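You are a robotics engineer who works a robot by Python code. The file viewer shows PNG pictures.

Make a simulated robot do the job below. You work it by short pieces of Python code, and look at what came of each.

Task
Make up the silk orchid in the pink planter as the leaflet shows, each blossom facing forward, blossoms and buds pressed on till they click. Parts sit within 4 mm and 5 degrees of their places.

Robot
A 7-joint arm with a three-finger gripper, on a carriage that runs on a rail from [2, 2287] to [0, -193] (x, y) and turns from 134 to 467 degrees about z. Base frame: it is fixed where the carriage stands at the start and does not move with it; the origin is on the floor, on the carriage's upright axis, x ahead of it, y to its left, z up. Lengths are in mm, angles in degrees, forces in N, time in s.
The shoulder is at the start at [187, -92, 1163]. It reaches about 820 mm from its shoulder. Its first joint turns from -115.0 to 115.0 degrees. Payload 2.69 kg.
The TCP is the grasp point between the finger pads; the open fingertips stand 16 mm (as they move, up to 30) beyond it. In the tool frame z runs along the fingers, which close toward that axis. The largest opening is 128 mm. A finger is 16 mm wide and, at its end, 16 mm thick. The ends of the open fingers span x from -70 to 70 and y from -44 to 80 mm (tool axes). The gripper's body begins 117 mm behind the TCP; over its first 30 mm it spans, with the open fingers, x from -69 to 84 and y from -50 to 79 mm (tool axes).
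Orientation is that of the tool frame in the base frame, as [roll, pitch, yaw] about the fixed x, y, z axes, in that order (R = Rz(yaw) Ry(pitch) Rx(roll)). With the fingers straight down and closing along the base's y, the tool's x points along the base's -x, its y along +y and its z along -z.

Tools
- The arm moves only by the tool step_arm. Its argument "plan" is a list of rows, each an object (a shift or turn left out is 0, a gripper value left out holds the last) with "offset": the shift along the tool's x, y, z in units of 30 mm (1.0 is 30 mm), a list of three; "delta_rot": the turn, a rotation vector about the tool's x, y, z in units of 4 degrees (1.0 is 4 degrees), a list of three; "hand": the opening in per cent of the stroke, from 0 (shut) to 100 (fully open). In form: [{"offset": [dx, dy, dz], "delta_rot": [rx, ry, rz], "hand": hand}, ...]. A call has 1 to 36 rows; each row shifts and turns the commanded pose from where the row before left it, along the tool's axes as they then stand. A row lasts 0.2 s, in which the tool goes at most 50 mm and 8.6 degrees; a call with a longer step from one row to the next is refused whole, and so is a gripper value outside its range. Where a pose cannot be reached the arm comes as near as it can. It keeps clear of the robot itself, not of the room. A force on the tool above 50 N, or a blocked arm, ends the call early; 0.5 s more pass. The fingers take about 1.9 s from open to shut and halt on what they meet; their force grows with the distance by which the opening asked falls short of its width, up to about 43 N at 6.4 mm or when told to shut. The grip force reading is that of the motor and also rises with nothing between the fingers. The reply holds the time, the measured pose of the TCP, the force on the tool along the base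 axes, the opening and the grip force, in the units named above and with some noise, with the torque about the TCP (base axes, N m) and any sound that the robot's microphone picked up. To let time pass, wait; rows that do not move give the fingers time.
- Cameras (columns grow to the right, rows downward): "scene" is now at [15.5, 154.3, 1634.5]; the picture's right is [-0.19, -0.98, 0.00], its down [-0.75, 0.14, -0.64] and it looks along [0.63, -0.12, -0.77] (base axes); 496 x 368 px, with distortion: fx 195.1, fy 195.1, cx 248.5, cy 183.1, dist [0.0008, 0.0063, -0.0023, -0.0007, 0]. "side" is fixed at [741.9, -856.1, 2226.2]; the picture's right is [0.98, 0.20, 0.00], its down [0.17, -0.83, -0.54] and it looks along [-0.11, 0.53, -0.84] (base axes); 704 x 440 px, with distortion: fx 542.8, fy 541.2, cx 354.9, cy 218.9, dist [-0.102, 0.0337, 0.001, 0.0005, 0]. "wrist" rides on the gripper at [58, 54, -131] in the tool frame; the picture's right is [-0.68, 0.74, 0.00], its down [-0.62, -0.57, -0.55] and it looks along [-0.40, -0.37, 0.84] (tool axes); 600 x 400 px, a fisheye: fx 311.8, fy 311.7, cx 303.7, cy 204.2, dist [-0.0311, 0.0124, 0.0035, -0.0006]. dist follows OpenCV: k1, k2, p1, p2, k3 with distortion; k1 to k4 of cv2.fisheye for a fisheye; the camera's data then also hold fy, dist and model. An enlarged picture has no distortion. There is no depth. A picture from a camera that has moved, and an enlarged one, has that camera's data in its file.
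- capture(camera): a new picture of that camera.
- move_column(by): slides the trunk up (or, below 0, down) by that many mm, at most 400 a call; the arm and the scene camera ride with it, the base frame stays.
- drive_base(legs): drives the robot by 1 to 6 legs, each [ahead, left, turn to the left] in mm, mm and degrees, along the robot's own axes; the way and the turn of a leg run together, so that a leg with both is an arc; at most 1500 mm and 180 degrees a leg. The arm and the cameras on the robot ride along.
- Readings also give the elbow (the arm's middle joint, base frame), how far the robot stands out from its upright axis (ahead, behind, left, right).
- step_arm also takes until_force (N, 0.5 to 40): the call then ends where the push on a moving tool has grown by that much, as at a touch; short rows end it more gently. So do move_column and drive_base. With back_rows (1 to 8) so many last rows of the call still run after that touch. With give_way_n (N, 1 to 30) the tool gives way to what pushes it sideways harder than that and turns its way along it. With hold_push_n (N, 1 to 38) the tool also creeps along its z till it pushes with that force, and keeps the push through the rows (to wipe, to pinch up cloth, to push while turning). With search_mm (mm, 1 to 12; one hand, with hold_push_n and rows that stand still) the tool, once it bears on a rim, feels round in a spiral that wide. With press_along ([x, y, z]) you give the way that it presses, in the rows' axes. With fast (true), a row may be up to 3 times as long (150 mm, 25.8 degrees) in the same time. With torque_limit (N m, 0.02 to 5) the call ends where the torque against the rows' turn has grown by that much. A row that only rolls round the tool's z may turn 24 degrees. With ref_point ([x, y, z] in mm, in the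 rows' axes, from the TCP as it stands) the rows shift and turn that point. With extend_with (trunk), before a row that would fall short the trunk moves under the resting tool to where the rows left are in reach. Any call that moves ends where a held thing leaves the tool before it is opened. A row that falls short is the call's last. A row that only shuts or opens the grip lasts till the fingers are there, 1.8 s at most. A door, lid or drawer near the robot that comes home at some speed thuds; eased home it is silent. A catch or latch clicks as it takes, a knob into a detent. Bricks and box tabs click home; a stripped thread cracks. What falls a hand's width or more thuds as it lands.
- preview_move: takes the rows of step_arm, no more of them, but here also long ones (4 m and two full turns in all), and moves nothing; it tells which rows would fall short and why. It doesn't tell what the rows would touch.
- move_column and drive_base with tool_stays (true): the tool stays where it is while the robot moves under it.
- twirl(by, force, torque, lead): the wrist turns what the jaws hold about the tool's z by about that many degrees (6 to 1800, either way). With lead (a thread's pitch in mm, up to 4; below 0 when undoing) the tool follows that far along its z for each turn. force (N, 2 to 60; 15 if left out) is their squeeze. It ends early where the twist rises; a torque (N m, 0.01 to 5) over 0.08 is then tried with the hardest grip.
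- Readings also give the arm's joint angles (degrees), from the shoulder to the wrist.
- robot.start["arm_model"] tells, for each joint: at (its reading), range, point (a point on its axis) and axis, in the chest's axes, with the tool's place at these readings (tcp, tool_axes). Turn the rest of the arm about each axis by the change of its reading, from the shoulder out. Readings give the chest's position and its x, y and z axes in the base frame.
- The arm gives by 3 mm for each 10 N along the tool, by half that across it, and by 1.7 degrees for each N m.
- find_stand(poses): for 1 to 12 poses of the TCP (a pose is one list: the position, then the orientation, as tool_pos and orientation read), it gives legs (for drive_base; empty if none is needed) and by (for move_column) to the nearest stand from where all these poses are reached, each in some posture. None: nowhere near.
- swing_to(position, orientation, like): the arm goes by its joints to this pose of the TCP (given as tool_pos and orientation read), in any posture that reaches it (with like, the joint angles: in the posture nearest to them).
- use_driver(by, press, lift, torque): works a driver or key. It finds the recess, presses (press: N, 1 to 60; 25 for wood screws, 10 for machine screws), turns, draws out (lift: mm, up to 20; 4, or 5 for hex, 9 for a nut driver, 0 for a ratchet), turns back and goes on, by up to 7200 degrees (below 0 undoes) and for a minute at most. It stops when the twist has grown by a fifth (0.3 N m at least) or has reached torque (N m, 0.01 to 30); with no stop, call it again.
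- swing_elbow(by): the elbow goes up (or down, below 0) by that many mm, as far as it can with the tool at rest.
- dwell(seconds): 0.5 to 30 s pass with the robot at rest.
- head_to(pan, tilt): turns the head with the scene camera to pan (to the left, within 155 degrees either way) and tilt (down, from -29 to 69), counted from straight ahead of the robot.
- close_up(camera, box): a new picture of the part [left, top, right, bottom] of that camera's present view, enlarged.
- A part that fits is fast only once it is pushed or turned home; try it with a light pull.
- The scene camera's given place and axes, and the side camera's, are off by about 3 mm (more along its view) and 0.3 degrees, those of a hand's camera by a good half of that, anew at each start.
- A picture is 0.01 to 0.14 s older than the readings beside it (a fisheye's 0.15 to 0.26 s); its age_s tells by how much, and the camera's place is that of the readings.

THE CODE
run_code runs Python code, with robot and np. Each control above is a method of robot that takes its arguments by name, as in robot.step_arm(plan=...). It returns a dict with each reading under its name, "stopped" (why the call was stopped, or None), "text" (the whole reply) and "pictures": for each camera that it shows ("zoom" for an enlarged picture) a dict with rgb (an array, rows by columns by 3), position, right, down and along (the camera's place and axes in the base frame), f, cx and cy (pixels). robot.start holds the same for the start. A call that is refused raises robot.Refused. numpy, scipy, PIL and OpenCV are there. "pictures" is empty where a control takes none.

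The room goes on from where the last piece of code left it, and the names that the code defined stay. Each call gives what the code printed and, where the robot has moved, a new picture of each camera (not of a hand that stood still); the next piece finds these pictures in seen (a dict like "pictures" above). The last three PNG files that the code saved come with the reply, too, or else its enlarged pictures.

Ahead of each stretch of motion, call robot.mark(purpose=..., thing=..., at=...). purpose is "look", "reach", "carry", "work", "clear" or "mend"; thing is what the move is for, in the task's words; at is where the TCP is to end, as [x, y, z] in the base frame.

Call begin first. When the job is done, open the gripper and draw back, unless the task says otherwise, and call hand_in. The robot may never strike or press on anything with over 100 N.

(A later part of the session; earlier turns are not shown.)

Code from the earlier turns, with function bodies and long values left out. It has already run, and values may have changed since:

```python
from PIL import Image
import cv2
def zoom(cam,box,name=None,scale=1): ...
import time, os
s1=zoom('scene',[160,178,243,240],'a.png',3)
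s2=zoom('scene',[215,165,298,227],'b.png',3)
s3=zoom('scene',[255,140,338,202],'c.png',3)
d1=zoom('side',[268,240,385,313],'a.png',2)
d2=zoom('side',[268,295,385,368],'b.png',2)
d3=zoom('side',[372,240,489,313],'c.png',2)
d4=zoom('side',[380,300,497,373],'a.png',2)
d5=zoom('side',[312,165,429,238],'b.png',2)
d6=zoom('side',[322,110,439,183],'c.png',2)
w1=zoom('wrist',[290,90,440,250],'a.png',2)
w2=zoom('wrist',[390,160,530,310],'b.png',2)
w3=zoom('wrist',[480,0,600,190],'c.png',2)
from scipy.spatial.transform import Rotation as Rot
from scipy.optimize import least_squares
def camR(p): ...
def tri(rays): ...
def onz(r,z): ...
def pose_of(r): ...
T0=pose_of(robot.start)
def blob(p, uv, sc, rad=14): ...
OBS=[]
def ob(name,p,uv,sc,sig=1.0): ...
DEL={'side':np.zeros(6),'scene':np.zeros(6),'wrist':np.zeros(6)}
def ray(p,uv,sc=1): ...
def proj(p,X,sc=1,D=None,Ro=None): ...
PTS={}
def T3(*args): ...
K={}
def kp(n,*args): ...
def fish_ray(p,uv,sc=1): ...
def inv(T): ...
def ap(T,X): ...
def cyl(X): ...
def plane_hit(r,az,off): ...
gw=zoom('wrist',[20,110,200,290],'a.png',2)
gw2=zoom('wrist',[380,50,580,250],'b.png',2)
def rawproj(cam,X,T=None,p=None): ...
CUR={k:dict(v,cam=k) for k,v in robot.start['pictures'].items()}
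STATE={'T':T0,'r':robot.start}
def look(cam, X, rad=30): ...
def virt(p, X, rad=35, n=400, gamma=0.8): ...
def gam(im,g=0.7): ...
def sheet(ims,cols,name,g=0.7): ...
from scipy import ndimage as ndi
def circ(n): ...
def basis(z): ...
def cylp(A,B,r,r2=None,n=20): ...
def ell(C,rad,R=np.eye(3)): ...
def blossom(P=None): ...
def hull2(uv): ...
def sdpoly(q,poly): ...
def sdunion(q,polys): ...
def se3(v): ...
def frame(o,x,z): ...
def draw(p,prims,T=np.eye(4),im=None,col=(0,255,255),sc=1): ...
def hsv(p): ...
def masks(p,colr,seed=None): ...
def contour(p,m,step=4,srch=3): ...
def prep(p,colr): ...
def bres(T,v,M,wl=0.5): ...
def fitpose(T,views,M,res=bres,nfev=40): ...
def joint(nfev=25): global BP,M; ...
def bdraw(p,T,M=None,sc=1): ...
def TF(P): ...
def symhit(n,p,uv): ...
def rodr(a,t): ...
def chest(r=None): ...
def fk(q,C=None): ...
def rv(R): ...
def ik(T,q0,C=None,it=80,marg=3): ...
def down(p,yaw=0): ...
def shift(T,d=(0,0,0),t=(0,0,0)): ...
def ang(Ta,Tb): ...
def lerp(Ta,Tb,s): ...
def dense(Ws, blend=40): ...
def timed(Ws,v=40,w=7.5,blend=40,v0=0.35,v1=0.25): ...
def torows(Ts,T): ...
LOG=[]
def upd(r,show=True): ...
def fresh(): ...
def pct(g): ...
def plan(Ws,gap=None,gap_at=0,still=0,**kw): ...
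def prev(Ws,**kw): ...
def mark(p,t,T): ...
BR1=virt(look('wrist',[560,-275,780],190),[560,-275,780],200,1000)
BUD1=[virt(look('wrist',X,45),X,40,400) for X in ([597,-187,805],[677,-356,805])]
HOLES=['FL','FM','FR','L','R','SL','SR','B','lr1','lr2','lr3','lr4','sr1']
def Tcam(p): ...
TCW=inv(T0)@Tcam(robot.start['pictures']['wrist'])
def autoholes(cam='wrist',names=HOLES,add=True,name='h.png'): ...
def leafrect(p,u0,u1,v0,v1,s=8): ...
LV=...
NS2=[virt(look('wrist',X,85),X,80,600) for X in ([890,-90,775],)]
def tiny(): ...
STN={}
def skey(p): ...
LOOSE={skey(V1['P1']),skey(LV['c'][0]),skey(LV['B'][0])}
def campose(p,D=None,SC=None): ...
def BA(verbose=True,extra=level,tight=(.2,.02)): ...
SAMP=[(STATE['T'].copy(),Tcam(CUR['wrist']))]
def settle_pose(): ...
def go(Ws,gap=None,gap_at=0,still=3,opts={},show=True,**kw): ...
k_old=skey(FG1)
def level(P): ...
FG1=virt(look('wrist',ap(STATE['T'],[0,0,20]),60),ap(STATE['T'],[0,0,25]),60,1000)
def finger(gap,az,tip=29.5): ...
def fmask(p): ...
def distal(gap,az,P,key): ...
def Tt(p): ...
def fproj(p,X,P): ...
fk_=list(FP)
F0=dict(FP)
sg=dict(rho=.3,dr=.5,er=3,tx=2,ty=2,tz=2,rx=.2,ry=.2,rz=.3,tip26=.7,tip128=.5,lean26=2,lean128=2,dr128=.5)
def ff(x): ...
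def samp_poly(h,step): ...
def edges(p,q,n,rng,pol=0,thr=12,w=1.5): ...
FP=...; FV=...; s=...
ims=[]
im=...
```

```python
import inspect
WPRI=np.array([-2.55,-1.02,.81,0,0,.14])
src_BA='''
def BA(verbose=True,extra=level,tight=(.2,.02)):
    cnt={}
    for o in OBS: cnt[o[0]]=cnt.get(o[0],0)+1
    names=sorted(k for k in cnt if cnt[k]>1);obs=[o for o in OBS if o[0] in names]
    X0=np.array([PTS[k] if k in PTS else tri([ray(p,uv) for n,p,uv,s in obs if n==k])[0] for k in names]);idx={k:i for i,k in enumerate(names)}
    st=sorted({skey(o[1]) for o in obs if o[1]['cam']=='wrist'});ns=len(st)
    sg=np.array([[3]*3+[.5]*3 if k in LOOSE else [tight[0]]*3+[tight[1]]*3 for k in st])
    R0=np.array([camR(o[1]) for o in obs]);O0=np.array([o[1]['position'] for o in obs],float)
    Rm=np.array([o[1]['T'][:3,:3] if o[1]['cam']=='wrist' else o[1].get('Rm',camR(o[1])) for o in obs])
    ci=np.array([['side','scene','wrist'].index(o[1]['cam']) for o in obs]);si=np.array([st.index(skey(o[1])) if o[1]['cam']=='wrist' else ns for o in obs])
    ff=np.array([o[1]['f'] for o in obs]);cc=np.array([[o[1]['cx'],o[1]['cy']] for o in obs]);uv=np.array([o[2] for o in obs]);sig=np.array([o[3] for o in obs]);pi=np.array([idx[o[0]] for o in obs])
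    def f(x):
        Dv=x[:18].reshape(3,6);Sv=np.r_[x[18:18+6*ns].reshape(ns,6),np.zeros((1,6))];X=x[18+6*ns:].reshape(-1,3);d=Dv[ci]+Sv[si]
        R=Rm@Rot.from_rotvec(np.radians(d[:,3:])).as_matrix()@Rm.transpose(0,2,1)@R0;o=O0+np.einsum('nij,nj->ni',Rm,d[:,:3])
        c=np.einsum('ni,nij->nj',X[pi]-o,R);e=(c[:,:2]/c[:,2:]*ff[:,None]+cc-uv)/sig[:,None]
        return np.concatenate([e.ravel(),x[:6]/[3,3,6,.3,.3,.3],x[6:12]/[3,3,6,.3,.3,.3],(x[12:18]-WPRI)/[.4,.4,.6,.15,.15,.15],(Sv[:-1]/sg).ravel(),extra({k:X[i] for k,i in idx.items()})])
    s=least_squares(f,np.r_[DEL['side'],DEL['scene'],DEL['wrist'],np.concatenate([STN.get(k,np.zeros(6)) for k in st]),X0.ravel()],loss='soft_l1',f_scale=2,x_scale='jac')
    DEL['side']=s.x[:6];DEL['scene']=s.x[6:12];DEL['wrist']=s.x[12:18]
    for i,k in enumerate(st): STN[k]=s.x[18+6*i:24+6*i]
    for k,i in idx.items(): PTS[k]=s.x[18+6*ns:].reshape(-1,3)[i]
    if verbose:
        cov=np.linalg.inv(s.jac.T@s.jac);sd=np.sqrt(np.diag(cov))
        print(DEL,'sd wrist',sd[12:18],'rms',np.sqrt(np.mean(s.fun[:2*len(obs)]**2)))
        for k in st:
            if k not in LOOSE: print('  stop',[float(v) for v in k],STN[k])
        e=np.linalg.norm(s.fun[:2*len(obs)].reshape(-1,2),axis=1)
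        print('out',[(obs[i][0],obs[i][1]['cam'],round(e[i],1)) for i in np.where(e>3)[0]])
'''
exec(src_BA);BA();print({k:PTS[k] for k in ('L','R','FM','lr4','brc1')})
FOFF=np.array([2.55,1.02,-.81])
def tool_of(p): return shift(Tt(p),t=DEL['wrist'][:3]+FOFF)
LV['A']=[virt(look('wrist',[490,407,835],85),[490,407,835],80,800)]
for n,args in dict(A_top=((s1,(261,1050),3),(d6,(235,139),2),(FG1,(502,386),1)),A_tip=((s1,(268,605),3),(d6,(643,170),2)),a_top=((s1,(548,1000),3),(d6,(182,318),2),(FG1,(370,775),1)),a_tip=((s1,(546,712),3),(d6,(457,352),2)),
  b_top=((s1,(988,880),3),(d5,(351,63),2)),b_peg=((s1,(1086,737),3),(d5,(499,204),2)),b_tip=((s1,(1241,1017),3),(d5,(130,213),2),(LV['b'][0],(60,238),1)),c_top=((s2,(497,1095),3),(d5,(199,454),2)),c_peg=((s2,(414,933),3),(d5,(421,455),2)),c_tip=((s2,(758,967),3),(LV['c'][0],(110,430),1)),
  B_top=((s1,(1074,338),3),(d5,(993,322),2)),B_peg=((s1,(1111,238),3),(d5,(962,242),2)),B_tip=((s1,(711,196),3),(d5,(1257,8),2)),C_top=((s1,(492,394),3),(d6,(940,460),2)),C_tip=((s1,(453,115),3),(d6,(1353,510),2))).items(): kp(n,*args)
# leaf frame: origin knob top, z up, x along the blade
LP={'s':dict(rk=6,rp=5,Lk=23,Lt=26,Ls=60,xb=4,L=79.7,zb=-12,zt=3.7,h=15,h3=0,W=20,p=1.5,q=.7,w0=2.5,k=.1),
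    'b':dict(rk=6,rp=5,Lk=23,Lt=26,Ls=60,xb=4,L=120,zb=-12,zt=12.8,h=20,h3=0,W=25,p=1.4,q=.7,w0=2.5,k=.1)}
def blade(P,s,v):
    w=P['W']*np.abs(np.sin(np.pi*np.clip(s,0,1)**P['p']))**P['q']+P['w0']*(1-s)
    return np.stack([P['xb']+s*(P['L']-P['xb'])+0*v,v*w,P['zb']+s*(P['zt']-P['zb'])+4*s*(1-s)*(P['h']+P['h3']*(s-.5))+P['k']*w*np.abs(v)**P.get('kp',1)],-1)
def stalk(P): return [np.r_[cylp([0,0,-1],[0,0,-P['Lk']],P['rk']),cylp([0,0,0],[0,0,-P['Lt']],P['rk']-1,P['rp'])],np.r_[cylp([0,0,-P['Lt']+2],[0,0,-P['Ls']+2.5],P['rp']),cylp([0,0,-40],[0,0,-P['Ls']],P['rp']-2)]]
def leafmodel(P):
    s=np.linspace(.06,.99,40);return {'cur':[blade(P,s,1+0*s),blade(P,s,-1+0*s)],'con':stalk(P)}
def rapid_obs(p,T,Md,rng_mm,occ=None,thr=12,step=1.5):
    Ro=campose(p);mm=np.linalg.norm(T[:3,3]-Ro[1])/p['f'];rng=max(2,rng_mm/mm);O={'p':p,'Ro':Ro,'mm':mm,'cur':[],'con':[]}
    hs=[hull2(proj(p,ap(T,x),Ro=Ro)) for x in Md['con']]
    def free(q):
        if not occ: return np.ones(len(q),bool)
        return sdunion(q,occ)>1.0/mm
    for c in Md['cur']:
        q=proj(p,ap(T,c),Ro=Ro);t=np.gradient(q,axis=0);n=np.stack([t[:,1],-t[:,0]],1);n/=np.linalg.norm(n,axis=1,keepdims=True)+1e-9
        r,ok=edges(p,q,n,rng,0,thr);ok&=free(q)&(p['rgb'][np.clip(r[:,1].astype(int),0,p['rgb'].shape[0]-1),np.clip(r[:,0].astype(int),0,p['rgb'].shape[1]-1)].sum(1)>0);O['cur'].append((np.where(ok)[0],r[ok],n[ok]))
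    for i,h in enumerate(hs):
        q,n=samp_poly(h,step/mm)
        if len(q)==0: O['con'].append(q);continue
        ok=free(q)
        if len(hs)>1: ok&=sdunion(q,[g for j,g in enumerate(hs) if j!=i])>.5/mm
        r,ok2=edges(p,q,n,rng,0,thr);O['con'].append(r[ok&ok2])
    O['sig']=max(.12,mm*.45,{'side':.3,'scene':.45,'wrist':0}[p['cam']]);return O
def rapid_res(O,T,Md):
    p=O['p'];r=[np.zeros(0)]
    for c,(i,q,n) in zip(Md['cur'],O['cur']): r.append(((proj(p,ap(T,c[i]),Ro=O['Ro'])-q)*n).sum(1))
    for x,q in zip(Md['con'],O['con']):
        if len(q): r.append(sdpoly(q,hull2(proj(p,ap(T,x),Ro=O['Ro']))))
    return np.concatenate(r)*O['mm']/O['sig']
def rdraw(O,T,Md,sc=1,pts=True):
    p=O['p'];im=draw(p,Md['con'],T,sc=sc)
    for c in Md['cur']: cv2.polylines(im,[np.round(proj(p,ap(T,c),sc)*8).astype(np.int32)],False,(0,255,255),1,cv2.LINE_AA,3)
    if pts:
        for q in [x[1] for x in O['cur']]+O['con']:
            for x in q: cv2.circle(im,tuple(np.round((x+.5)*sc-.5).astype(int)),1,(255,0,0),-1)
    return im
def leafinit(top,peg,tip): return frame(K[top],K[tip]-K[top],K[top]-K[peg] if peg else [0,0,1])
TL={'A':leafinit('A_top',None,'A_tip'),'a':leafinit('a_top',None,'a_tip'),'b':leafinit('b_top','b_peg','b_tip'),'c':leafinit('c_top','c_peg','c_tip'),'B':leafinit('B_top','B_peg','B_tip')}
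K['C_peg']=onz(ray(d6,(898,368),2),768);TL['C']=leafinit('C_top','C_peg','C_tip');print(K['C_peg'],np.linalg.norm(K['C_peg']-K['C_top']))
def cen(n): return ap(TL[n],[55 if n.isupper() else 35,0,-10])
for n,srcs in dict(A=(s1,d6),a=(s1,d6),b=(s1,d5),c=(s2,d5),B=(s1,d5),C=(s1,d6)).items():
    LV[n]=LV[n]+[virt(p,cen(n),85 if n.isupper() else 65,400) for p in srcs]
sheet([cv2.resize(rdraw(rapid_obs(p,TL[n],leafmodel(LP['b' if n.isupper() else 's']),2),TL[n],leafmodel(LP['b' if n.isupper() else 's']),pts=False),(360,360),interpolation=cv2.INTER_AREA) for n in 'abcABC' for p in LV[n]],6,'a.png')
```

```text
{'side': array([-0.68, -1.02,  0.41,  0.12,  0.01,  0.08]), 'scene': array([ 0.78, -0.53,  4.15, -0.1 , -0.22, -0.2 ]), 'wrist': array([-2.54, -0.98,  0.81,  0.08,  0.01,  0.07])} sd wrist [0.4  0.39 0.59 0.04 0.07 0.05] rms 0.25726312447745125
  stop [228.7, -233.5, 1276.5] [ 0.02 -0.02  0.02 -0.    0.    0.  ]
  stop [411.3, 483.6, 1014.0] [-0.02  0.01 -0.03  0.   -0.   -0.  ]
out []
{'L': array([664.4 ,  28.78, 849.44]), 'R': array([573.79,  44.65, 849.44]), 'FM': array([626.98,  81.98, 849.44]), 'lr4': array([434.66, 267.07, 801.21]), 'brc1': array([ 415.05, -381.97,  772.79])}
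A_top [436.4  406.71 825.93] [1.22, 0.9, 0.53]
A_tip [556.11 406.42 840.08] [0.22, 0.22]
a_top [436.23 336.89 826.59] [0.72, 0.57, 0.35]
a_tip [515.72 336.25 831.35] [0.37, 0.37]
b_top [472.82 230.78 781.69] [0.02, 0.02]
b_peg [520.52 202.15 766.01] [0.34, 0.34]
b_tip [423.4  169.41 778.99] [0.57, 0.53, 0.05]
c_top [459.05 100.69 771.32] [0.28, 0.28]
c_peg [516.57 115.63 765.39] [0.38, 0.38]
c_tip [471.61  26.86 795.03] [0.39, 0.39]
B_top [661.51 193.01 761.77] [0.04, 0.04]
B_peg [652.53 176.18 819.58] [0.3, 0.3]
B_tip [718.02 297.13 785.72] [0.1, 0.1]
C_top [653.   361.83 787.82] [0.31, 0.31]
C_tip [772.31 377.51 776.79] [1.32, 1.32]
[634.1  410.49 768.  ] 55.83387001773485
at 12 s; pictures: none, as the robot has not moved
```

```python
def gripocc(p,gap):
    # outlines of the gripper in a picture (for hiding)
    T=tool_of(p) if p['cam']=='wrist' else p.get('Ttool')
    if T is None: return []
    Ro=campose(p);out=[]
    for x in gripprims(gap,body=p['cam']!='wrist'):
        X=ap(T,x);z=(X-Ro[1])@Ro[0][:,2];X=X[z>8]
        if len(X)>5: out.append(hull2(proj(p,X,Ro=Ro)))
    return out
def tipz(gap):
    # parallel linkage: 16 when open, 30 at most
    r=gap/2+8;return 30-72+np.sqrt(72**2-(r-29.4)**2)
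def gripprims(gap,body=False):
    out=[];r=gap/2+8;tp=tipz(gap);z=np.array([0,0,1.])
    for az in (90,210,330):
        u=np.array([np.cos(np.radians(az)),np.sin(np.radians(az)),0]);w=np.cross(z,u);k1=u*(r+8.5)+z*(tp-83);k2=u*(r+8.5)+z*(tp-40)
        out+=[np.r_[cylp(u*r+z*(tp-36),u*r+z*(tp-4),8),cylp(u*r+z*(tp-36),u*r+z*tp,4.5)],cylp(k2-w*9.5,k2+w*9.5,7),cylp(k1-w*9.5,k1+w*9.5,7.5),np.r_[cylp(u*(r+1.5)+z*(tp-80),u*(r+1.5)+z*(tp-42),8.3),cylp(k1,k2,6.5)],cylp(k1,u*38+z*(-125),9)]
    if body: out+=[cylp([0,0,-117],[0,0,-190],62),cylp([0,0,-190],[0,0,-300],45)]
    return out
for p in LV['B'][:2]+LV['C'][:2]+LV['b'][1:2]+LV['a'][:1]: p['gap']=59.5
for p in LV['b'][:1]+LV['c'][:1]: p['gap']=127.8
LV['A'][0]['gap']=25.6
LV['B']=LV['B'][1:];LV['C']=LV['C'][1:];LV['b'].pop(1)
def fitleaves(kind,ns,free,rngs=(3,2,1.2,.8)):
    P0=dict(LP[kind])
    for rg in rngs:
        Md=leafmodel(LP[kind]);Os={n:[rapid_obs(p,TL[n],Md,rg+(0.6 if p['cam']!='wrist' else 0),gripocc(p,p['gap']) if 'gap' in p else None,thr=10) for p in LV[n]] for n in ns}
        def un(x): return dict(LP[kind],**dict(zip(free,x))),{n:TL[n]@se3(x[len(free)+6*i:len(free)+6*i+6]) for i,n in enumerate(ns)}
        def f(x):
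            P,Ts=un(x);Md=leafmodel(P);return np.concatenate([rapid_res(O,Ts[n],Md) for n in ns for O in Os[n]]+[[(P[k]-P0[k])/(0.2 if k in('p','q','k') else 2) for k in free]])
        s=least_squares(f,np.r_[[LP[kind][k] for k in free],np.zeros(6*len(ns))],loss='cauchy',f_scale=1.5,x_scale='jac',max_nfev=12)
        LP[kind],Ts=un(s.x);TL.update(Ts)
    print(kind,np.median(np.abs(s.fun)),{k:round(float(v),2) for k,v in LP[kind].items()});return Os
t0=time.time()
Os=fitleaves('s','abc',list(LP['s']),(3,3,2,1.2,.8))
for k in ('rk','rp','Lk','Lt','Ls','xb','zb','w0','k','p','q'): LP['b'][k]=LP['s'][k]
Os.update(fitleaves('b','ABC',['L','zb','zt','h','h3','W','p','q','k'],(5,4,3,2,1.2,.8)));print(time.time()-t0)
for n in TL: print(n,TL[n][:3,3],'X',TL[n][:3,0],'Y',TL[n][:3,1],'Z',TL[n][:3,2])
sheet([cv2.resize(rdraw(O,TL[n],leafmodel(LP['b' if n.isupper() else 's'])),(330,330),interpolation=cv2.INTER_AREA) for n in 'abcABC' for O in Os[n]],6,'a.png')
```

```text
s 0.6855221127253405 {'rk': 6.31, 'rp': 4.71, 'Lk': 19.56, 'Lt': 24.38, 'Ls': 59.55, 'xb': 2.42, 'L': 78.62, 'zb': -16.23, 'zt': 6.32, 'h': 4.41, 'h3': -0.85, 'W': 18.9, 'p': 1.27, 'q': 0.66, 'w0': 4.11, 'k': 0.58}
b 0.7743457723082057 {'rk': 6.31, 'rp': 4.71, 'Lk': 19.56, 'Lt': 24.38, 'Ls': 59.55, 'xb': 2.42, 'L': 118.25, 'zb': -13.94, 'zt': 17.89, 'h': 19.48, 'h3': 6.52, 'W': 25.08, 'p': 1.25, 'q': 0.67, 'w0': 4.11, 'k': 0.04}
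18.343237161636353
A [436.63 407.51 827.63] X [ 1.   -0.01 -0.04] Y [ 0.01  1.   -0.  ] Z [0.04 0.   1.  ]
a [436.38 337.08 827.03] X [ 1.   -0.   -0.04] Y [0. 1. 0.] Z [ 0.04 -0.    1.  ]
b [471.33 232.04 781.76] X [-0.54 -0.84 -0.06] Y [ 0.19 -0.19  0.96] Z [-0.82  0.51  0.26]
c [458.13 100.37 769.32] X [ 0.26 -0.91  0.32] Y [-0.04  0.32  0.95] Z [-0.97 -0.26  0.04]
B [661.5  193.16 763.15] X [0.45 0.83 0.33] Y [ 0.88 -0.48  0.  ] Z [ 0.16  0.29 -0.94]
C [653.49 360.35 788.3 ] X [ 0.95  0.28 -0.18] Y [0.04 0.43 0.9 ] Z [ 0.32 -0.86  0.4 ]
at 12 s; pictures: a.png
```

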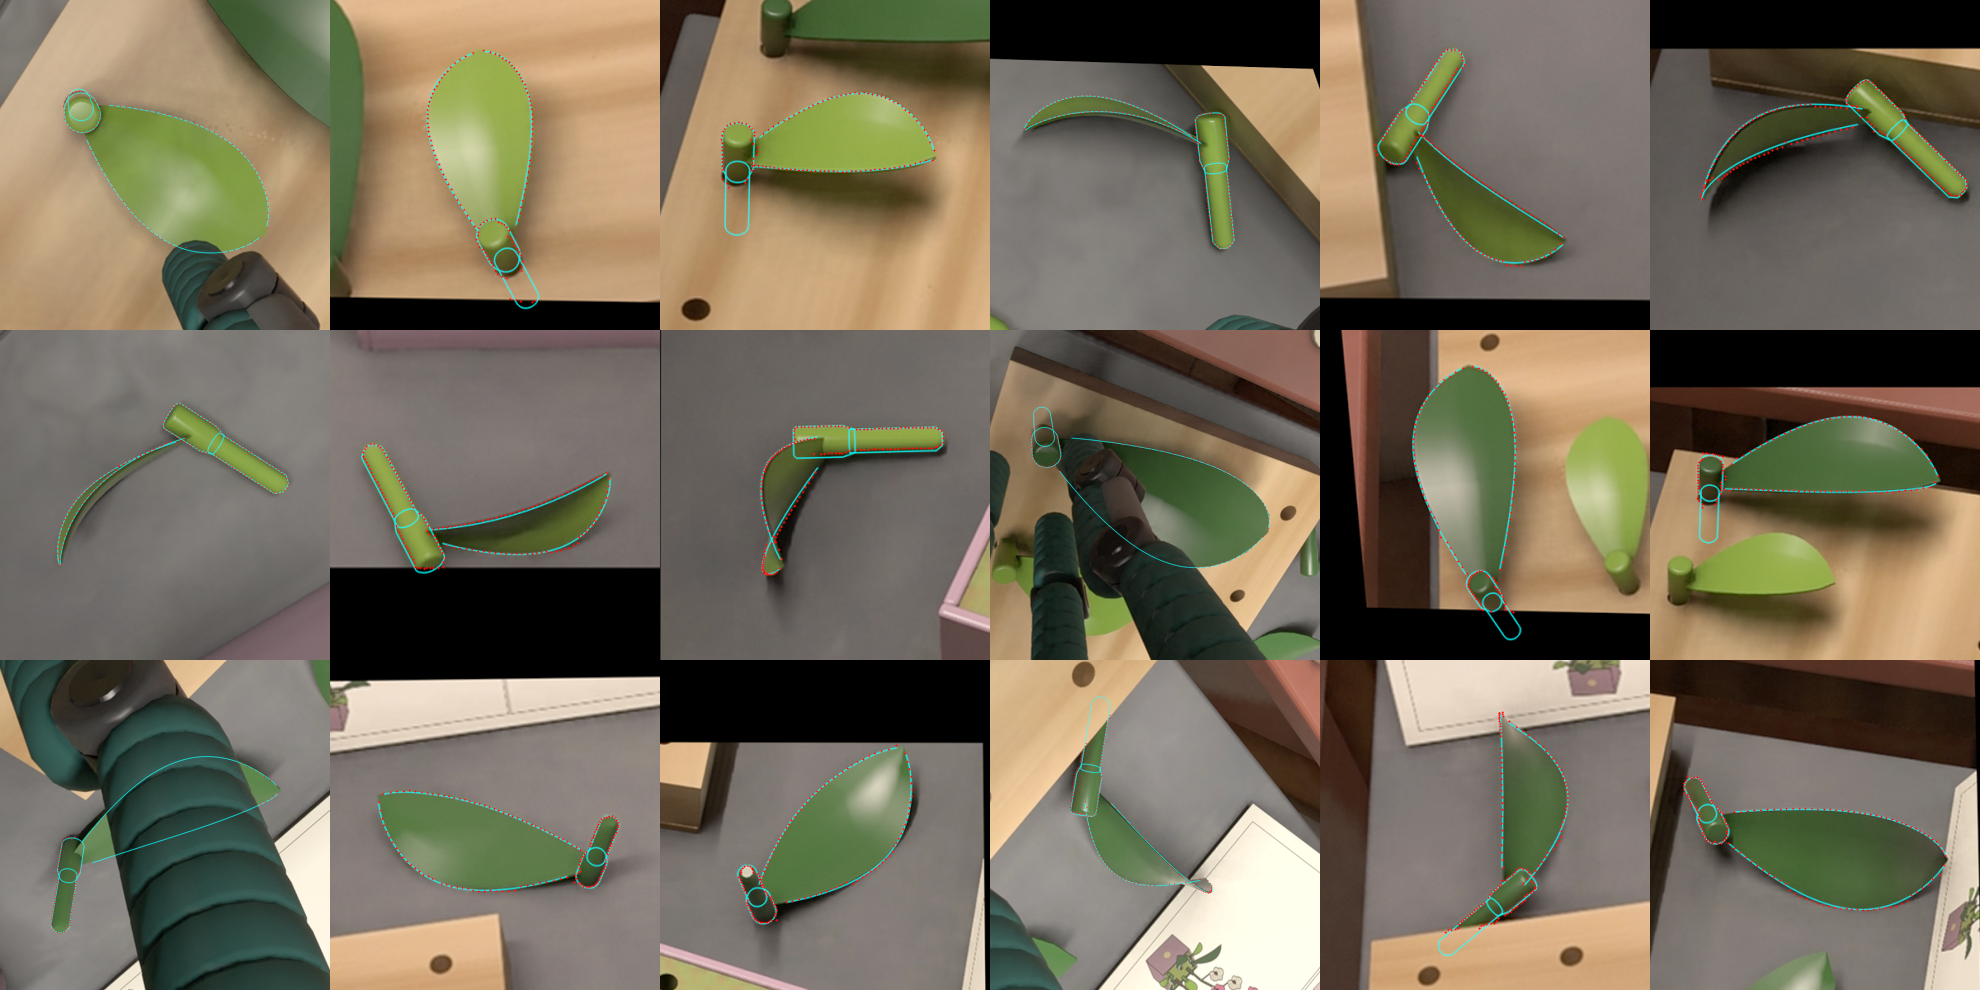

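```python
def settle_pose():
    p=robot.capture(camera='wrist')['pictures']['wrist'];Tr=pose_of(STATE['r']);SAMP.append((Tr,Tcam(p)))
    STATE['T']=tool_of(p);CUR['wrist']=dict(p,cam='wrist',T=STATE['T'])
    for c in ('scene','side'): CUR[c]=dict(robot.capture(camera=c)['pictures'][c],cam=c)
settle_pose();print(STATE['T'][:3,3])
GA=down([436.4,407.2,846.2],-30)
go([GA],v=15)
def handview(c=(0,0,25),rad=45,n=700):
    X=ap(STATE['T'],c);p=virt(look('wrist',X,rad*1.1),X,rad,n);p['gap']=STATE['r']['finger_gap'];return p
p=handview();im=draw(p,stalk(LP['b']),TL['A']);sheet([im],1,'a.png')
```

```text
[435.26 407.25 883.12]
t 13.2 pos [436.4, 402.5, 848.6] ori [-179.7, -0.2, 149.8] F [-0.6, -0.6, 0.3] M [0.03, 0.04, -0.01] gap 25.6 gf 0.5 q [-55.2, 11.5, 55.7, 95.9, -8.2, 33.3, 64.9] stop None {'mean force': [-0.33, -0.29, 0.13], "joints allow a turn about the tool's z of": [120.0, -250.0]}
   cam-pose [436.67 403.41 848.54] err [ 0.27 -3.79  2.34] [-0.03  0.26 -0.14]
at 13 s; pictures: scene, wrist, side, z.png, a.png
```

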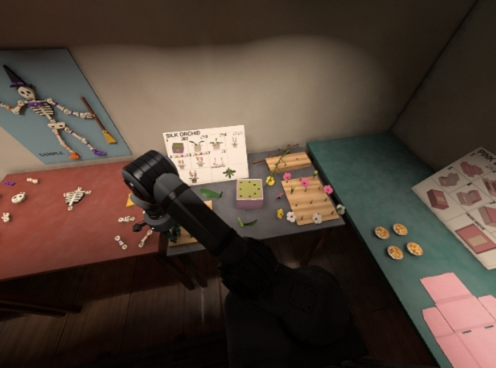

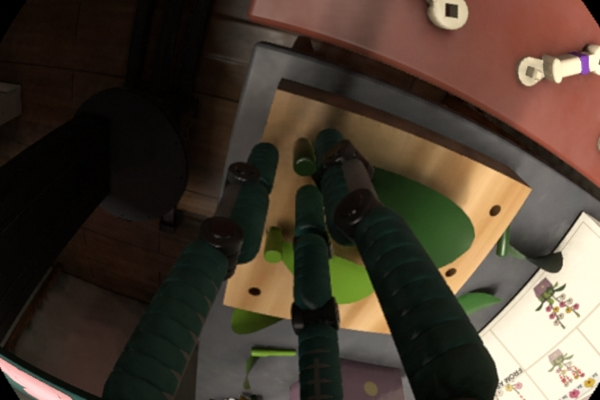

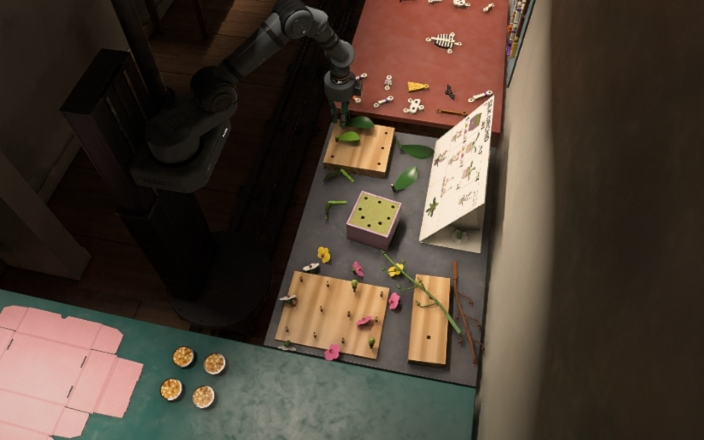

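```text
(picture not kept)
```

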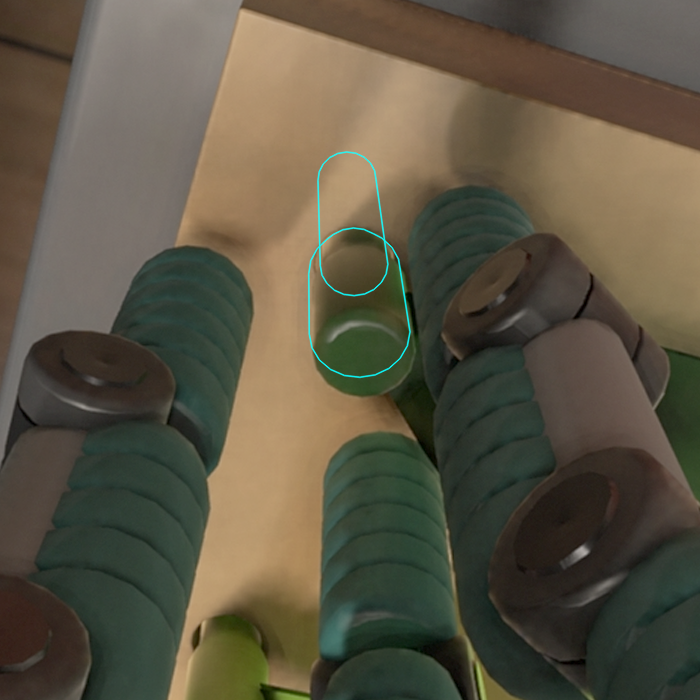

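```python
autoholes(add=False)
for Tr,Tc in SAMP[-3:]:
    E=inv(Tr)@Tc@inv(TCW);print(Tr[:3,3],(Tc@inv(TCW))[:3,3],E[:3,3],np.degrees(rv(E[:3,:3])))
for r in LOG[-2:]:
    F=fk(r['joint angles'],chest(r))[0];print(r['joint angles'],F[:3,3]-r['tool_pos'],r['chest position'],r['chest axes'],r['elbow'])
r=upd(robot.dwell(seconds=1));settle_pose();print(STATE['T'][:3,3]);autoholes(add=False)
```

```text
[('lr1', [2.99, -1.02], 11.24), ('lr4', [1.27, -2.61], 11.32)]
[436.6 407.3 882.7] [435.25 407.21 883.12] [ 1.12 -0.76 -0.42] [-0.05 -0.16  0.09]
[436.6 407.3 882.7] [435.25 407.21 883.12] [ 1.12 -0.76 -0.42] [-0.05 -0.16  0.09]
[436.4 402.5 848.6] [436.66 403.36 848.54] [0.21 0.87 0.05] [-0.14  0.01 -0.06]
[-55.6, 11.4, 50.1, 97.0, -10.3, 38.1, 64.9] [ 0.34 -0.47  0.77] [1.1, -0.1, 1182.8] [[1.0, 0.0, 0.0], [0.0, 1.0, 0.0], [0.0, 0.0, 1.0]] [323.3, 297.6, 1338.0]
[-55.2, 11.5, 55.7, 95.9, -8.2, 33.3, 64.9] [ 0.92  1.23 -1.28] [1.1, -0.1, 1182.8] [[1.0, 0.0, 0.0], [0.0, 1.0, 0.0], [0.0, 0.0, 1.0]] [337.3, 304.8, 1316.6]
t 14.2 pos [436.4, 402.6, 848.6] ori [-179.7, -0.2, 150.1] F [0.3, -0.1, -0.4] M [-0.03, 0.01, 0.0] gap 25.6 gf 0.1 q [-55.2, 11.5, 55.7, 95.9, -8.2, 33.3, 64.9] stop None {'mean force': [-0.89, -0.13, -0.13]}
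[436.78 403.51 848.64]
[('lr1', [2.84, -0.86], 11.24), ('lr4', [1.28, -2.34], 11.34)]
at 14 s; pictures: scene, wrist, side, h.png
```

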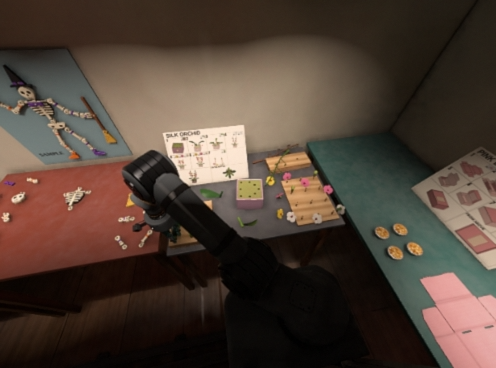

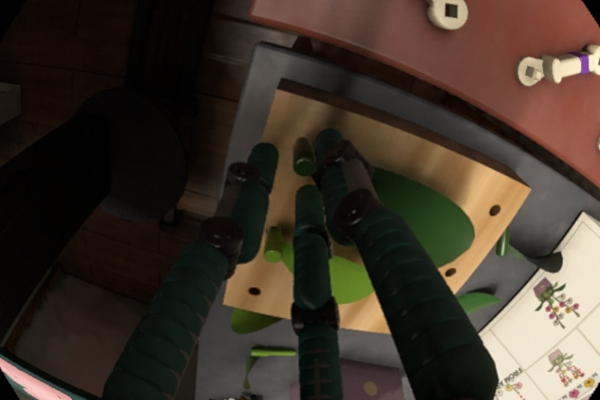

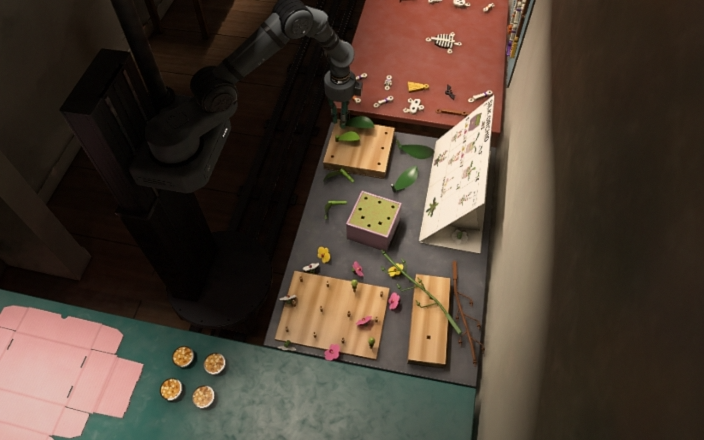

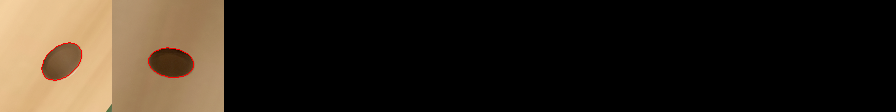

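```python
def rectedges(c,n=30):
    x0,y0,yaw,Lx,Ly,z=c;R=Rot.from_euler('z',yaw,degrees=True).as_matrix();C=np.array([[-1,-1,0],[1,-1,0],[1,1,0],[-1,1,0]])*[Lx/2,Ly/2,0]@R.T+[x0,y0,z];t=np.linspace(.04,.96,n)[:,None]
    return [C[i]*(1-t)+C[(i+1)%4]*t for i in range(4)]
RECT={'lr':[517.7,333,0,210,200,801.2],'br':[559,-272.5,0,290,218,772.8],'sr':[834,-260,3.5,100,230,801.5]}
print(onz(ray(d6,(755,751),2),801.2),onz(ray(d6,(871,218),2),801.2),onz(ray(d6,(17,632),2),801.2),onz(ray(d6,(172,113),2),801.2))
print(onz(ray(d3,(527,410),2),801.5),onz(ray(d3,(935,460),2),801.5),PTS['src1'],PTS['src2'],onz(ray(d1,(323,373),2),772.8),PTS['brc1'],PTS['brc2'],PTS['brc3'])
cs=np.array([onz(ray(d3,(527,410),2),801.5),onz(ray(d3,(935,460),2),801.5),PTS['src1'],PTS['src2']]);RECT['sr']=[*cs.mean(0)[:2],3.5,99.5,np.linalg.norm(cs[0]-cs[3]),801.5]
srcs={'lr':[s1,d6,d5,LV['a'][0],w3],'br':[d1,d2,s3,w1,w2,BR1],'sr':[d3,d4,s3,w2,BR1]+NS2}
ims=[]
for k in RECT:
    for rg in (3,1.5,1):
        Tk=np.eye(4);Tk[:3,3]=[RECT[k][0],RECT[k][1],RECT[k][5]]
        mk=lambda c:{'cur':[e-Tk[:3,3] for e in rectedges(c)],'con':[]}
        Os_=[rapid_obs(p,Tk,mk(RECT[k]),rg,thr=20) for p in srcs[k]]
        s=least_squares(lambda c:np.concatenate([rapid_res(O,Tk,mk(c)) for O in Os_]),RECT[k],loss='cauchy',x_scale='jac');RECT[k]=s.x
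    print(k,RECT[k],np.median(np.abs(s.fun)),len(s.fun))
# pegs of the blossom rack
PEG={}
for i,(a_,b_) in enumerate([((394,432),None),((716,492),None)]): pass
def pegmodel(P=None):
    P=P or PG
    return {'cur':[],'con':[cylp([0,0,0],[0,0,P['h']-P['hc']],P['r']),cylp([0,0,P['h']-P['hc']],[0,0,P['h']],P['rc']),np.r_[cylp([0,0,P['h']],[0,0,P['h']+P['lp']-2],P['rp']),cylp([0,0,P['h']],[0,0,P['h']+P['lp']],P['rp']-1)]]}
PG=dict(r=3.7,rc=4.8,h=19,hc=4,rp=2,lp=10)
print(T3((d2,(226,379),2),(w1,(360,634),2)),T3((d2,(900,513),2),(w1,(716,1008),2)),T3((d3,(118,611),2),(w2,(567,355),2)))
```

```text
[619.7  237.06 801.2 ] [619.72 436.83 801.2 ] [410.32 237.3  801.2 ] [410.4  436.61 801.2 ]
[ 773.12 -116.71  801.5 ] [ 872.62 -110.41  801.5 ] [ 888.69 -369.43  801.66] [ 789.36 -375.65  801.66] [ 415.21 -163.51  772.8 ] [ 415.05 -381.97  772.79] [ 704.03 -382.    772.8 ] [ 703.21 -163.71  772.79]
lr [516.54 336.64  -0.05 212.07 198.73 800.62] 0.5323033841678059 251
br [ 559.28 -272.95   -0.03  289.25  219.35  773.01] 0.3379758463577882 396
sr [ 830.8  -243.03    3.58  100.13  260.21  801.62] 0.4843431448512254 425
(array([ 444.35, -352.5 ,  808.87]), [0.18, 0.18]) (array([ 604.  , -352.85,  807.63]), [0.44, 0.44]) (array([ 684.31, -192.95,  807.82]), [0.23, 0.23])
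at 14 s; pictures: none, as the robot has not moved
```

```python
c_=np.mean([PTS[k] for k in('lr1','lr2','lr3')],0);RECT['lr']=np.array([c_[0]-80,c_[1],-0.07,210,200,801.2]);RECT['br'][3:5]=[289.6,219.6];RECT['sr'][3:5]=[100,260]
PEG={(i,j):np.array([444.3+80*i,-192.9-80*j,772.9]) for i in range(4) for j in range(3)}
HIDE=set()
def landmarks():
    L=[]
    for k in RECT:
        for e in rectedges(RECT[k],45):
            t=e[-1]-e[0];t/=np.linalg.norm(t);L.append((k,e,np.tile(np.cross(t,[0,0,1]),(len(e),1)),-1,.35))
    c,s=circ(24);ring=np.stack([c,s,0*c],1)
    for k in HOLES:
        if k in HIDE: continue
        if k[0] in 'Ss':
            for e in rectedges([*PTS[k][:2],-10 if k[0]=='S' else 3.58,10.6,10.6,PTS[k][2]],7):
                t=e[-1]-e[0];t/=np.linalg.norm(t);L.append((k,e[1:-1],np.tile(np.cross(t,[0,0,1]),(5,1)),1,.15))
        else: L.append((k,PTS[k]+ring*(5.7 if k[0]=='l' else 5.36),ring,1,.15))
    return L
def tiles():
    out=[]
    for x0 in (0,150,300,450):
        for y0 in (0,133,266):
            q=robot.close_up(camera='wrist',box=[x0,y0,x0+150,y0+134])['pictures']['zoom'];q['cam']='wrist';q['T']=STATE['T'];q['box']=[x0,y0,x0+150,y0+134];out.append(q)
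    return out
EXTRA_OCC=[]
def localize(name=None,TLs=None,rngs=(5,2.5,1.2,.8),quiet=False):
    TLs=TLs or tiles();p0=CUR['wrist'];key=skey(p0);STN.pop(key,None);gap=STATE['r']['finger_gap'];L=landmarks()
    X=np.concatenate([l[1] for l in L]);N=np.concatenate([l[2] for l in L]);pol=np.concatenate([[l[3]]*len(l[1]) for l in L]);sg=np.concatenate([[l[4]]*len(l[1]) for l in L]);nm=np.concatenate([[l[0]]*len(l[1]) for l in L])
    T0_=tool_of(p0);x=np.zeros(6)
    occ3=[ap(T0_,g) for g in gripprims(gap)]+[ap(T0_,g) for g in HELD.get('prims',[])]
    occs=[]
    for p in TLs:
        Ro=campose(p);oc=[]
        for g in occ3+EXTRA_OCC:
            g=g[(g-Ro[1])@Ro[0][:,2]>8]
            if len(g)>5: oc.append(hull2(proj(p,g,Ro=Ro)))
        occs.append(oc)
    for rg in rngs:
        STN[key]=x;uvr=rawproj('wrist',X);ob_=[]
        for p,oc in zip(TLs,occs):
            b=p['box'];Ro=campose(p);i=np.where((uvr[:,0]>b[0])&(uvr[:,0]<=b[2])&(uvr[:,1]>b[1])&(uvr[:,1]<=b[3])&((X-Ro[1])@Ro[0][:,2]>30)&(Ro[1][2]-X[:,2]>25))[0]
            if len(i)==0: continue
            q=proj(p,X[i],Ro=Ro);t=proj(p,X[i]+np.cross(N[i],[0,0,1])*.5,Ro=Ro)-q;n=np.stack([t[:,1],-t[:,0]],1);n/=np.linalg.norm(n,axis=1,keepdims=True);n*=np.sign(((proj(p,X[i]+N[i]*.5,Ro=Ro)-q)*n).sum(1))[:,None]
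            mm=np.linalg.norm(X[i]-Ro[1],axis=1)/p['f']*(((X[i]-Ro[1])@Ro[0][:,2])/np.linalg.norm(X[i]-Ro[1],axis=1))**1.5
            fr=sdunion(q,oc)>p['f']*.02
            for pl in (1,-1):
                j=np.where(fr&(pol[i]==pl))[0]
                if len(j)==0: continue
                r,ok=edges(p,q[j],n[j],max(2.5,rg/np.median(mm[j])),pl,16);j=j[ok]
                if len(j): ob_.append((p,i[j],r[ok],n[j],mm[j]))
        if not ob_: break
        def f(x):
            return np.concatenate([((proj(p,X[i],Ro=campose(p,SC={key:x}))-q)*n).sum(1)*mm/np.hypot(sg[i],mm*.5) for p,i,q,n,mm in ob_]+[x/np.array([1.3,1.3,1.3,.25,.25,.25])*2.5])
        s=least_squares(f,x,loss='cauchy',f_scale=max(1.5,rg),x_scale='jac');x=s.x
    STN[key]=x
    Rt=T0_[:3,:3];Rc=cv2.Rodrigues(np.radians(x[3:]))[0];Tn=np.eye(4);Tn[:3,:3]=Rt@Rc;Tn[:3,3]=T0_[:3,3]+Rt@x[:3]+Rt@(CAMT-Rc@CAMT)
    STATE['T']=Tn;TOOLAT[key]=Tn
    if ob_:
        cov=np.linalg.inv(s.jac.T@s.jac)*4;J=np.c_[np.eye(3),np.radians(np.cross(np.eye(3),np.array([0,0,30])-CAMT)).T];sd=np.sqrt(np.diag(J@cov@J.T));ii=np.concatenate([o[1] for o in ob_]);good=np.abs(s.fun[:-6])<2
        if not quiet: print('   seen-pose',Tn[:3,3],'sd',sd,'shift',Tn[:3,3]-T0_[:3,3],'rot',Rt@x[3:],'n',good.sum(),'/',len(good),{str(k):int(v) for k,v in zip(*np.unique(nm[ii[good]],return_counts=True))})
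    if name:
        im=cv2.resize(gam(p0['rgb']),None,fx=2,fy=2,interpolation=cv2.INTER_CUBIC);uv=rawproj('wrist',X[ii])*2+.5
        for u,g in zip(uv,good): cv2.circle(im,tuple(np.round(u).astype(int)),1,(0,255,255) if g else (255,0,0),-1)
        Image.fromarray(im).save(name)
    return Tn
HELD={};TOOLAT={};CAMT=TCW[:3,3]-FOFF
def gripocc(p,gap):
    T=TOOLAT.get(skey(p)) if p['cam']=='wrist' else p.get('Ttool')
    if T is None and p['cam']=='wrist': T=tool_of(p)
    if T is None: return []
    Ro=campose(p);out=[]
    for x in gripprims(gap,body=p['cam']!='wrist'):
        X=ap(T,x);X=X[(X-Ro[1])@Ro[0][:,2]>8]
        if len(X)>5: out.append(hull2(proj(p,X,Ro=Ro)))
    return out
t0=time.time();localize('b.png');print(time.time()-t0)
p=handview();im=draw(p,stalk(LP['b']),TL['A']);draw(p,gripprims(25.6),STATE['T'],im,(255,255,0));sheet([im],1,'a.png')
```

```text
seen-pose [435.47 403.75 846.86] sd [0.2  0.23 0.38] shift [-1.31  0.24 -1.77] rot [-0.01 -0.09  0.02] n 168 / 168 {'lr': 99, 'lr1': 24, 'lr2': 21, 'lr4': 24}
19.29695200920105
at 14 s; pictures: b.png, a.png
```

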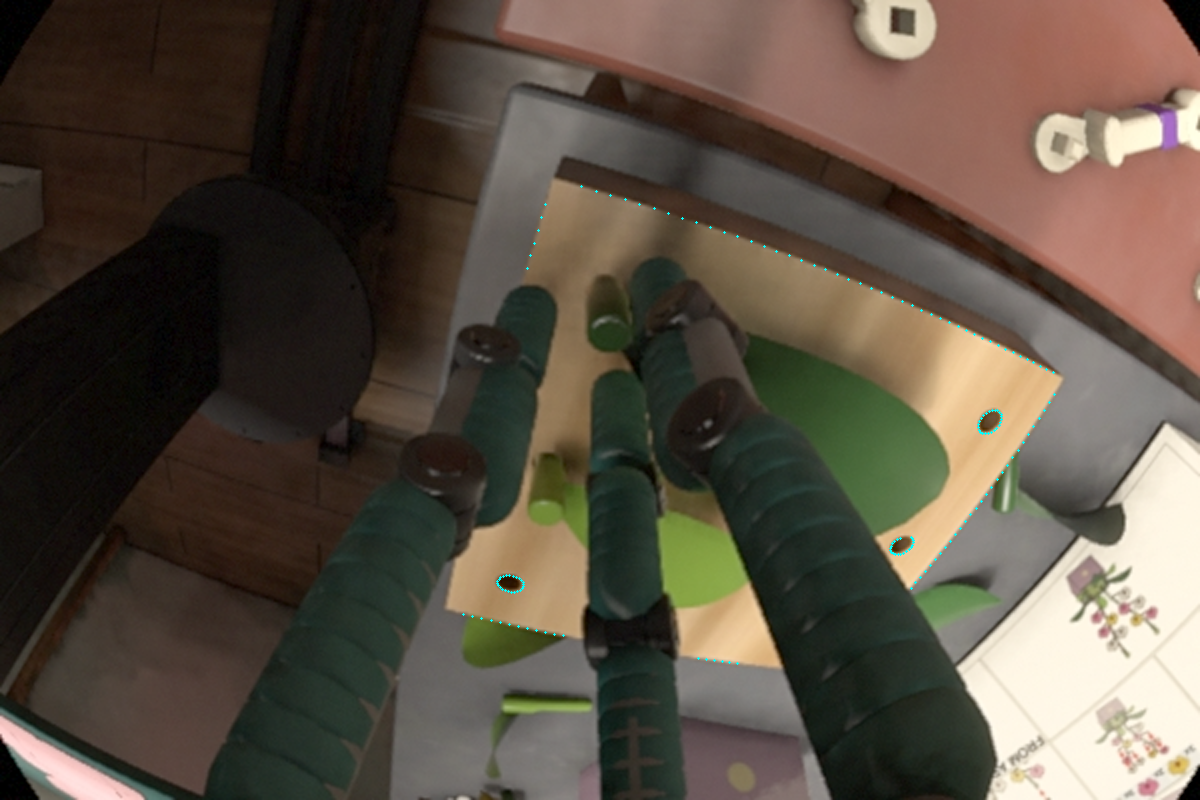

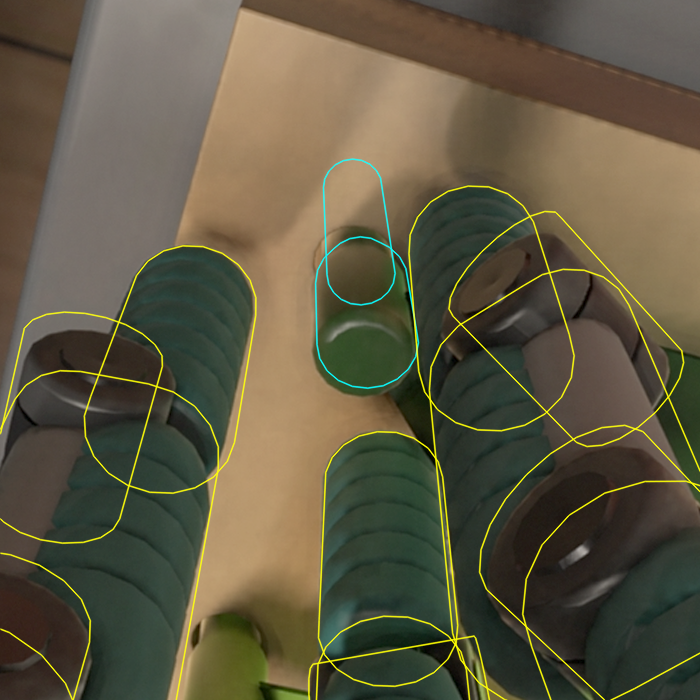

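```python
CMD={'T':STATE['T'].copy()}
def runrows(rows,opts={},show=True):
    tiny()
    while rows:
        n=len(rows) if len(rows)<=36 else min(36,(len(rows)+1)//2)
        r=upd(robot.step_arm(plan=rows[:n],**opts),show)
        for w in rows[:n]: CMD['T']=CMD['T']@se3(np.r_[np.array(w.get('offset',[0,0,0]))*30,np.array(w.get('delta_rot',[0,0,0]))*4])
        rows=rows[n:]
        if r['stopped']: print('STOPPED',r['stopped']);break
    settle_pose();return r
def go(Ws,gap=None,gap_at=0,still=3,opts={},show=True,loc=False,**kw):
    r=runrows(plan(Ws,gap,gap_at,still,**kw),opts,show)
    if loc: localize()
    if show: print('   pose',STATE['T'][:3,3],'err',STATE['T'][:3,3]-Ws[-1][:3,3],np.degrees(rv(STATE['T'][:3,:3]@Ws[-1][:3,:3].T)),'vs cmd',STATE['T'][:3,3]-CMD['T'][:3,3])
    return r
GA=down([436.4,406.6,846.2],-30)
go([GA],v=2,loc=True)
p=handview();im=draw(p,stalk(LP['b']),TL['A']);sheet([im],1,'a.png')
```

```text
t 15.5 pos [436.7, 406.6, 847.8] ori [-179.9, -0.2, 150.3] F [-2.3, -0.7, -0.2] M [-0.02, 0.05, 0.0] gap 25.6 gf 0.8 q [-55.2, 11.3, 56.1, 95.1, -8.4, 33.5, 64.9] stop None {'mean force': [-2.63, -1.33, 1.17], "joints allow a turn about the tool's z of": [120.0, -250.0]}
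   seen-pose [436.24 406.88 846.46] sd [0.24 0.29 0.45] shift [-0.87  0.03 -1.47] rot [ 0.14 -0.28  0.12] n 160 / 160 {'lr': 96, 'lr1': 24, 'lr2': 16, 'lr4': 24}
   pose [436.24 406.88 846.46] err [-0.16  0.28  0.26] [ 0.15 -0.16  0.3 ] vs cmd [-0.16  0.28  0.26]
at 16 s; pictures: scene, wrist, side, z.png, a.png
```

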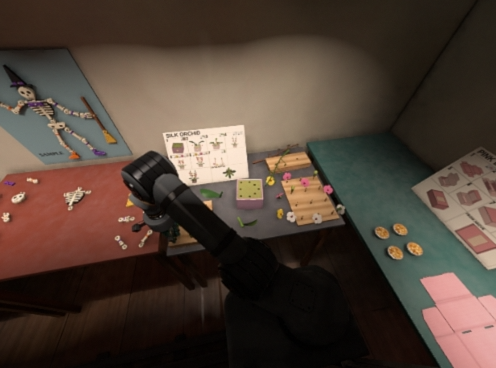

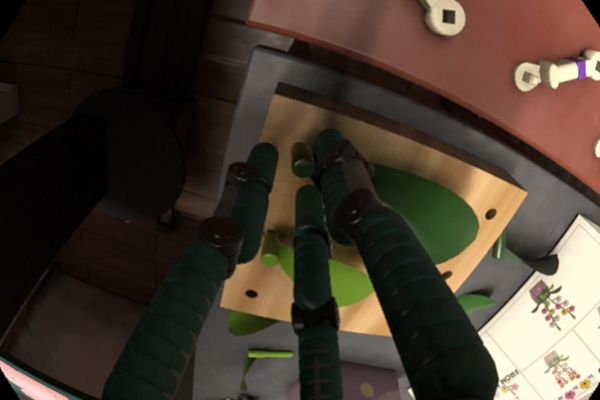

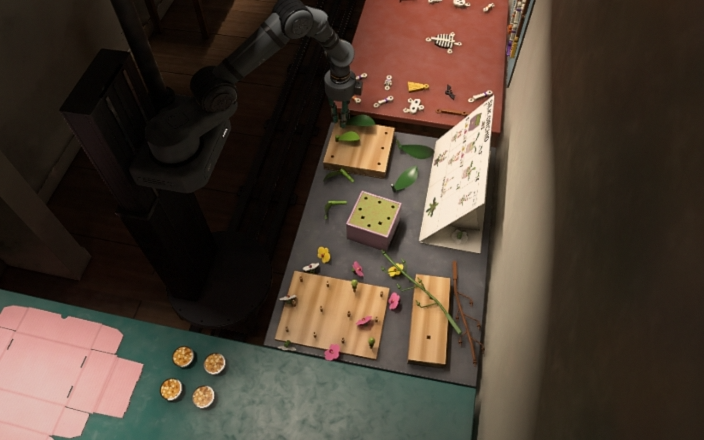

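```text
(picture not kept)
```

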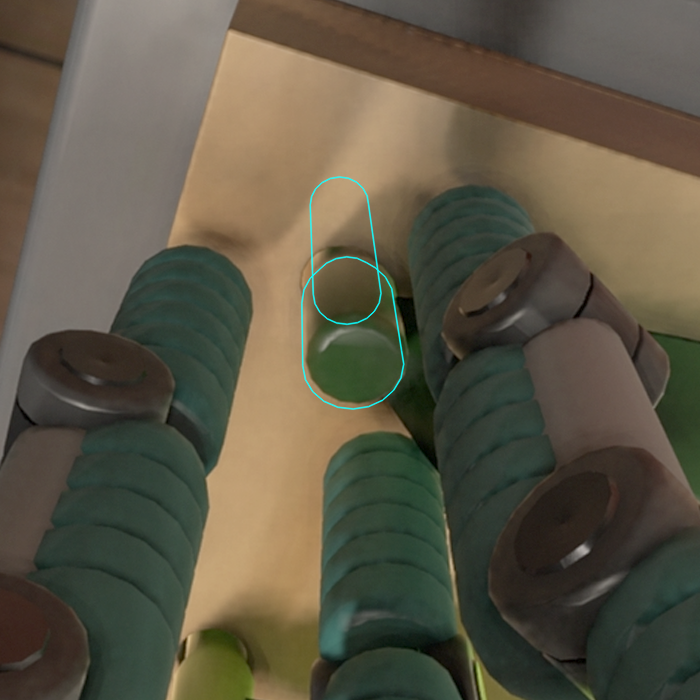

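```python
def grip(gap,still=2):
    r=runrows([{'hand':pct(gap)}]+[{'offset':[0,0,0]}]*still);return r
grip(7)
p=handview();im=draw(p,stalk(LP['b']),TL['A']);draw(p,gripprims(STATE['r']['finger_gap']),STATE['T'],im,(255,255,0));sheet([im],1,'a.png')
```

```text
t 17.0 pos [438.1, 407.8, 847.5] ori [180.0, -0.2, 150.3] F [-2.5, -1.1, 0.3] M [0.05, 0.11, 0.0] gap 15.8 gf 28.6 q [-55.2, 11.3, 56.0, 95.4, -7.9, 33.1, 64.6] stop None {'mean force': [-2.24, -0.07, 0.37], "joints allow a turn about the tool's z of": [120.0, -250.0]}
at 17 s; pictures: scene, wrist, side, z.png, a.png
```

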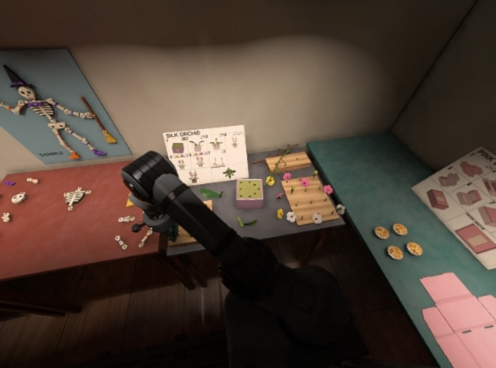

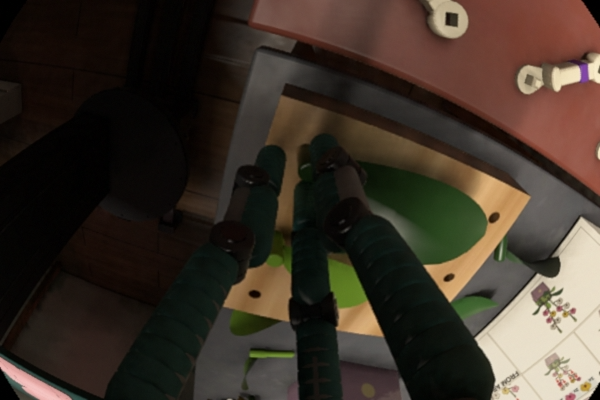

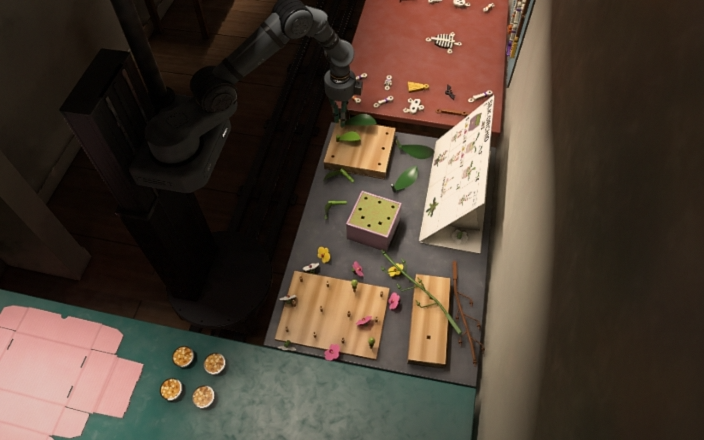

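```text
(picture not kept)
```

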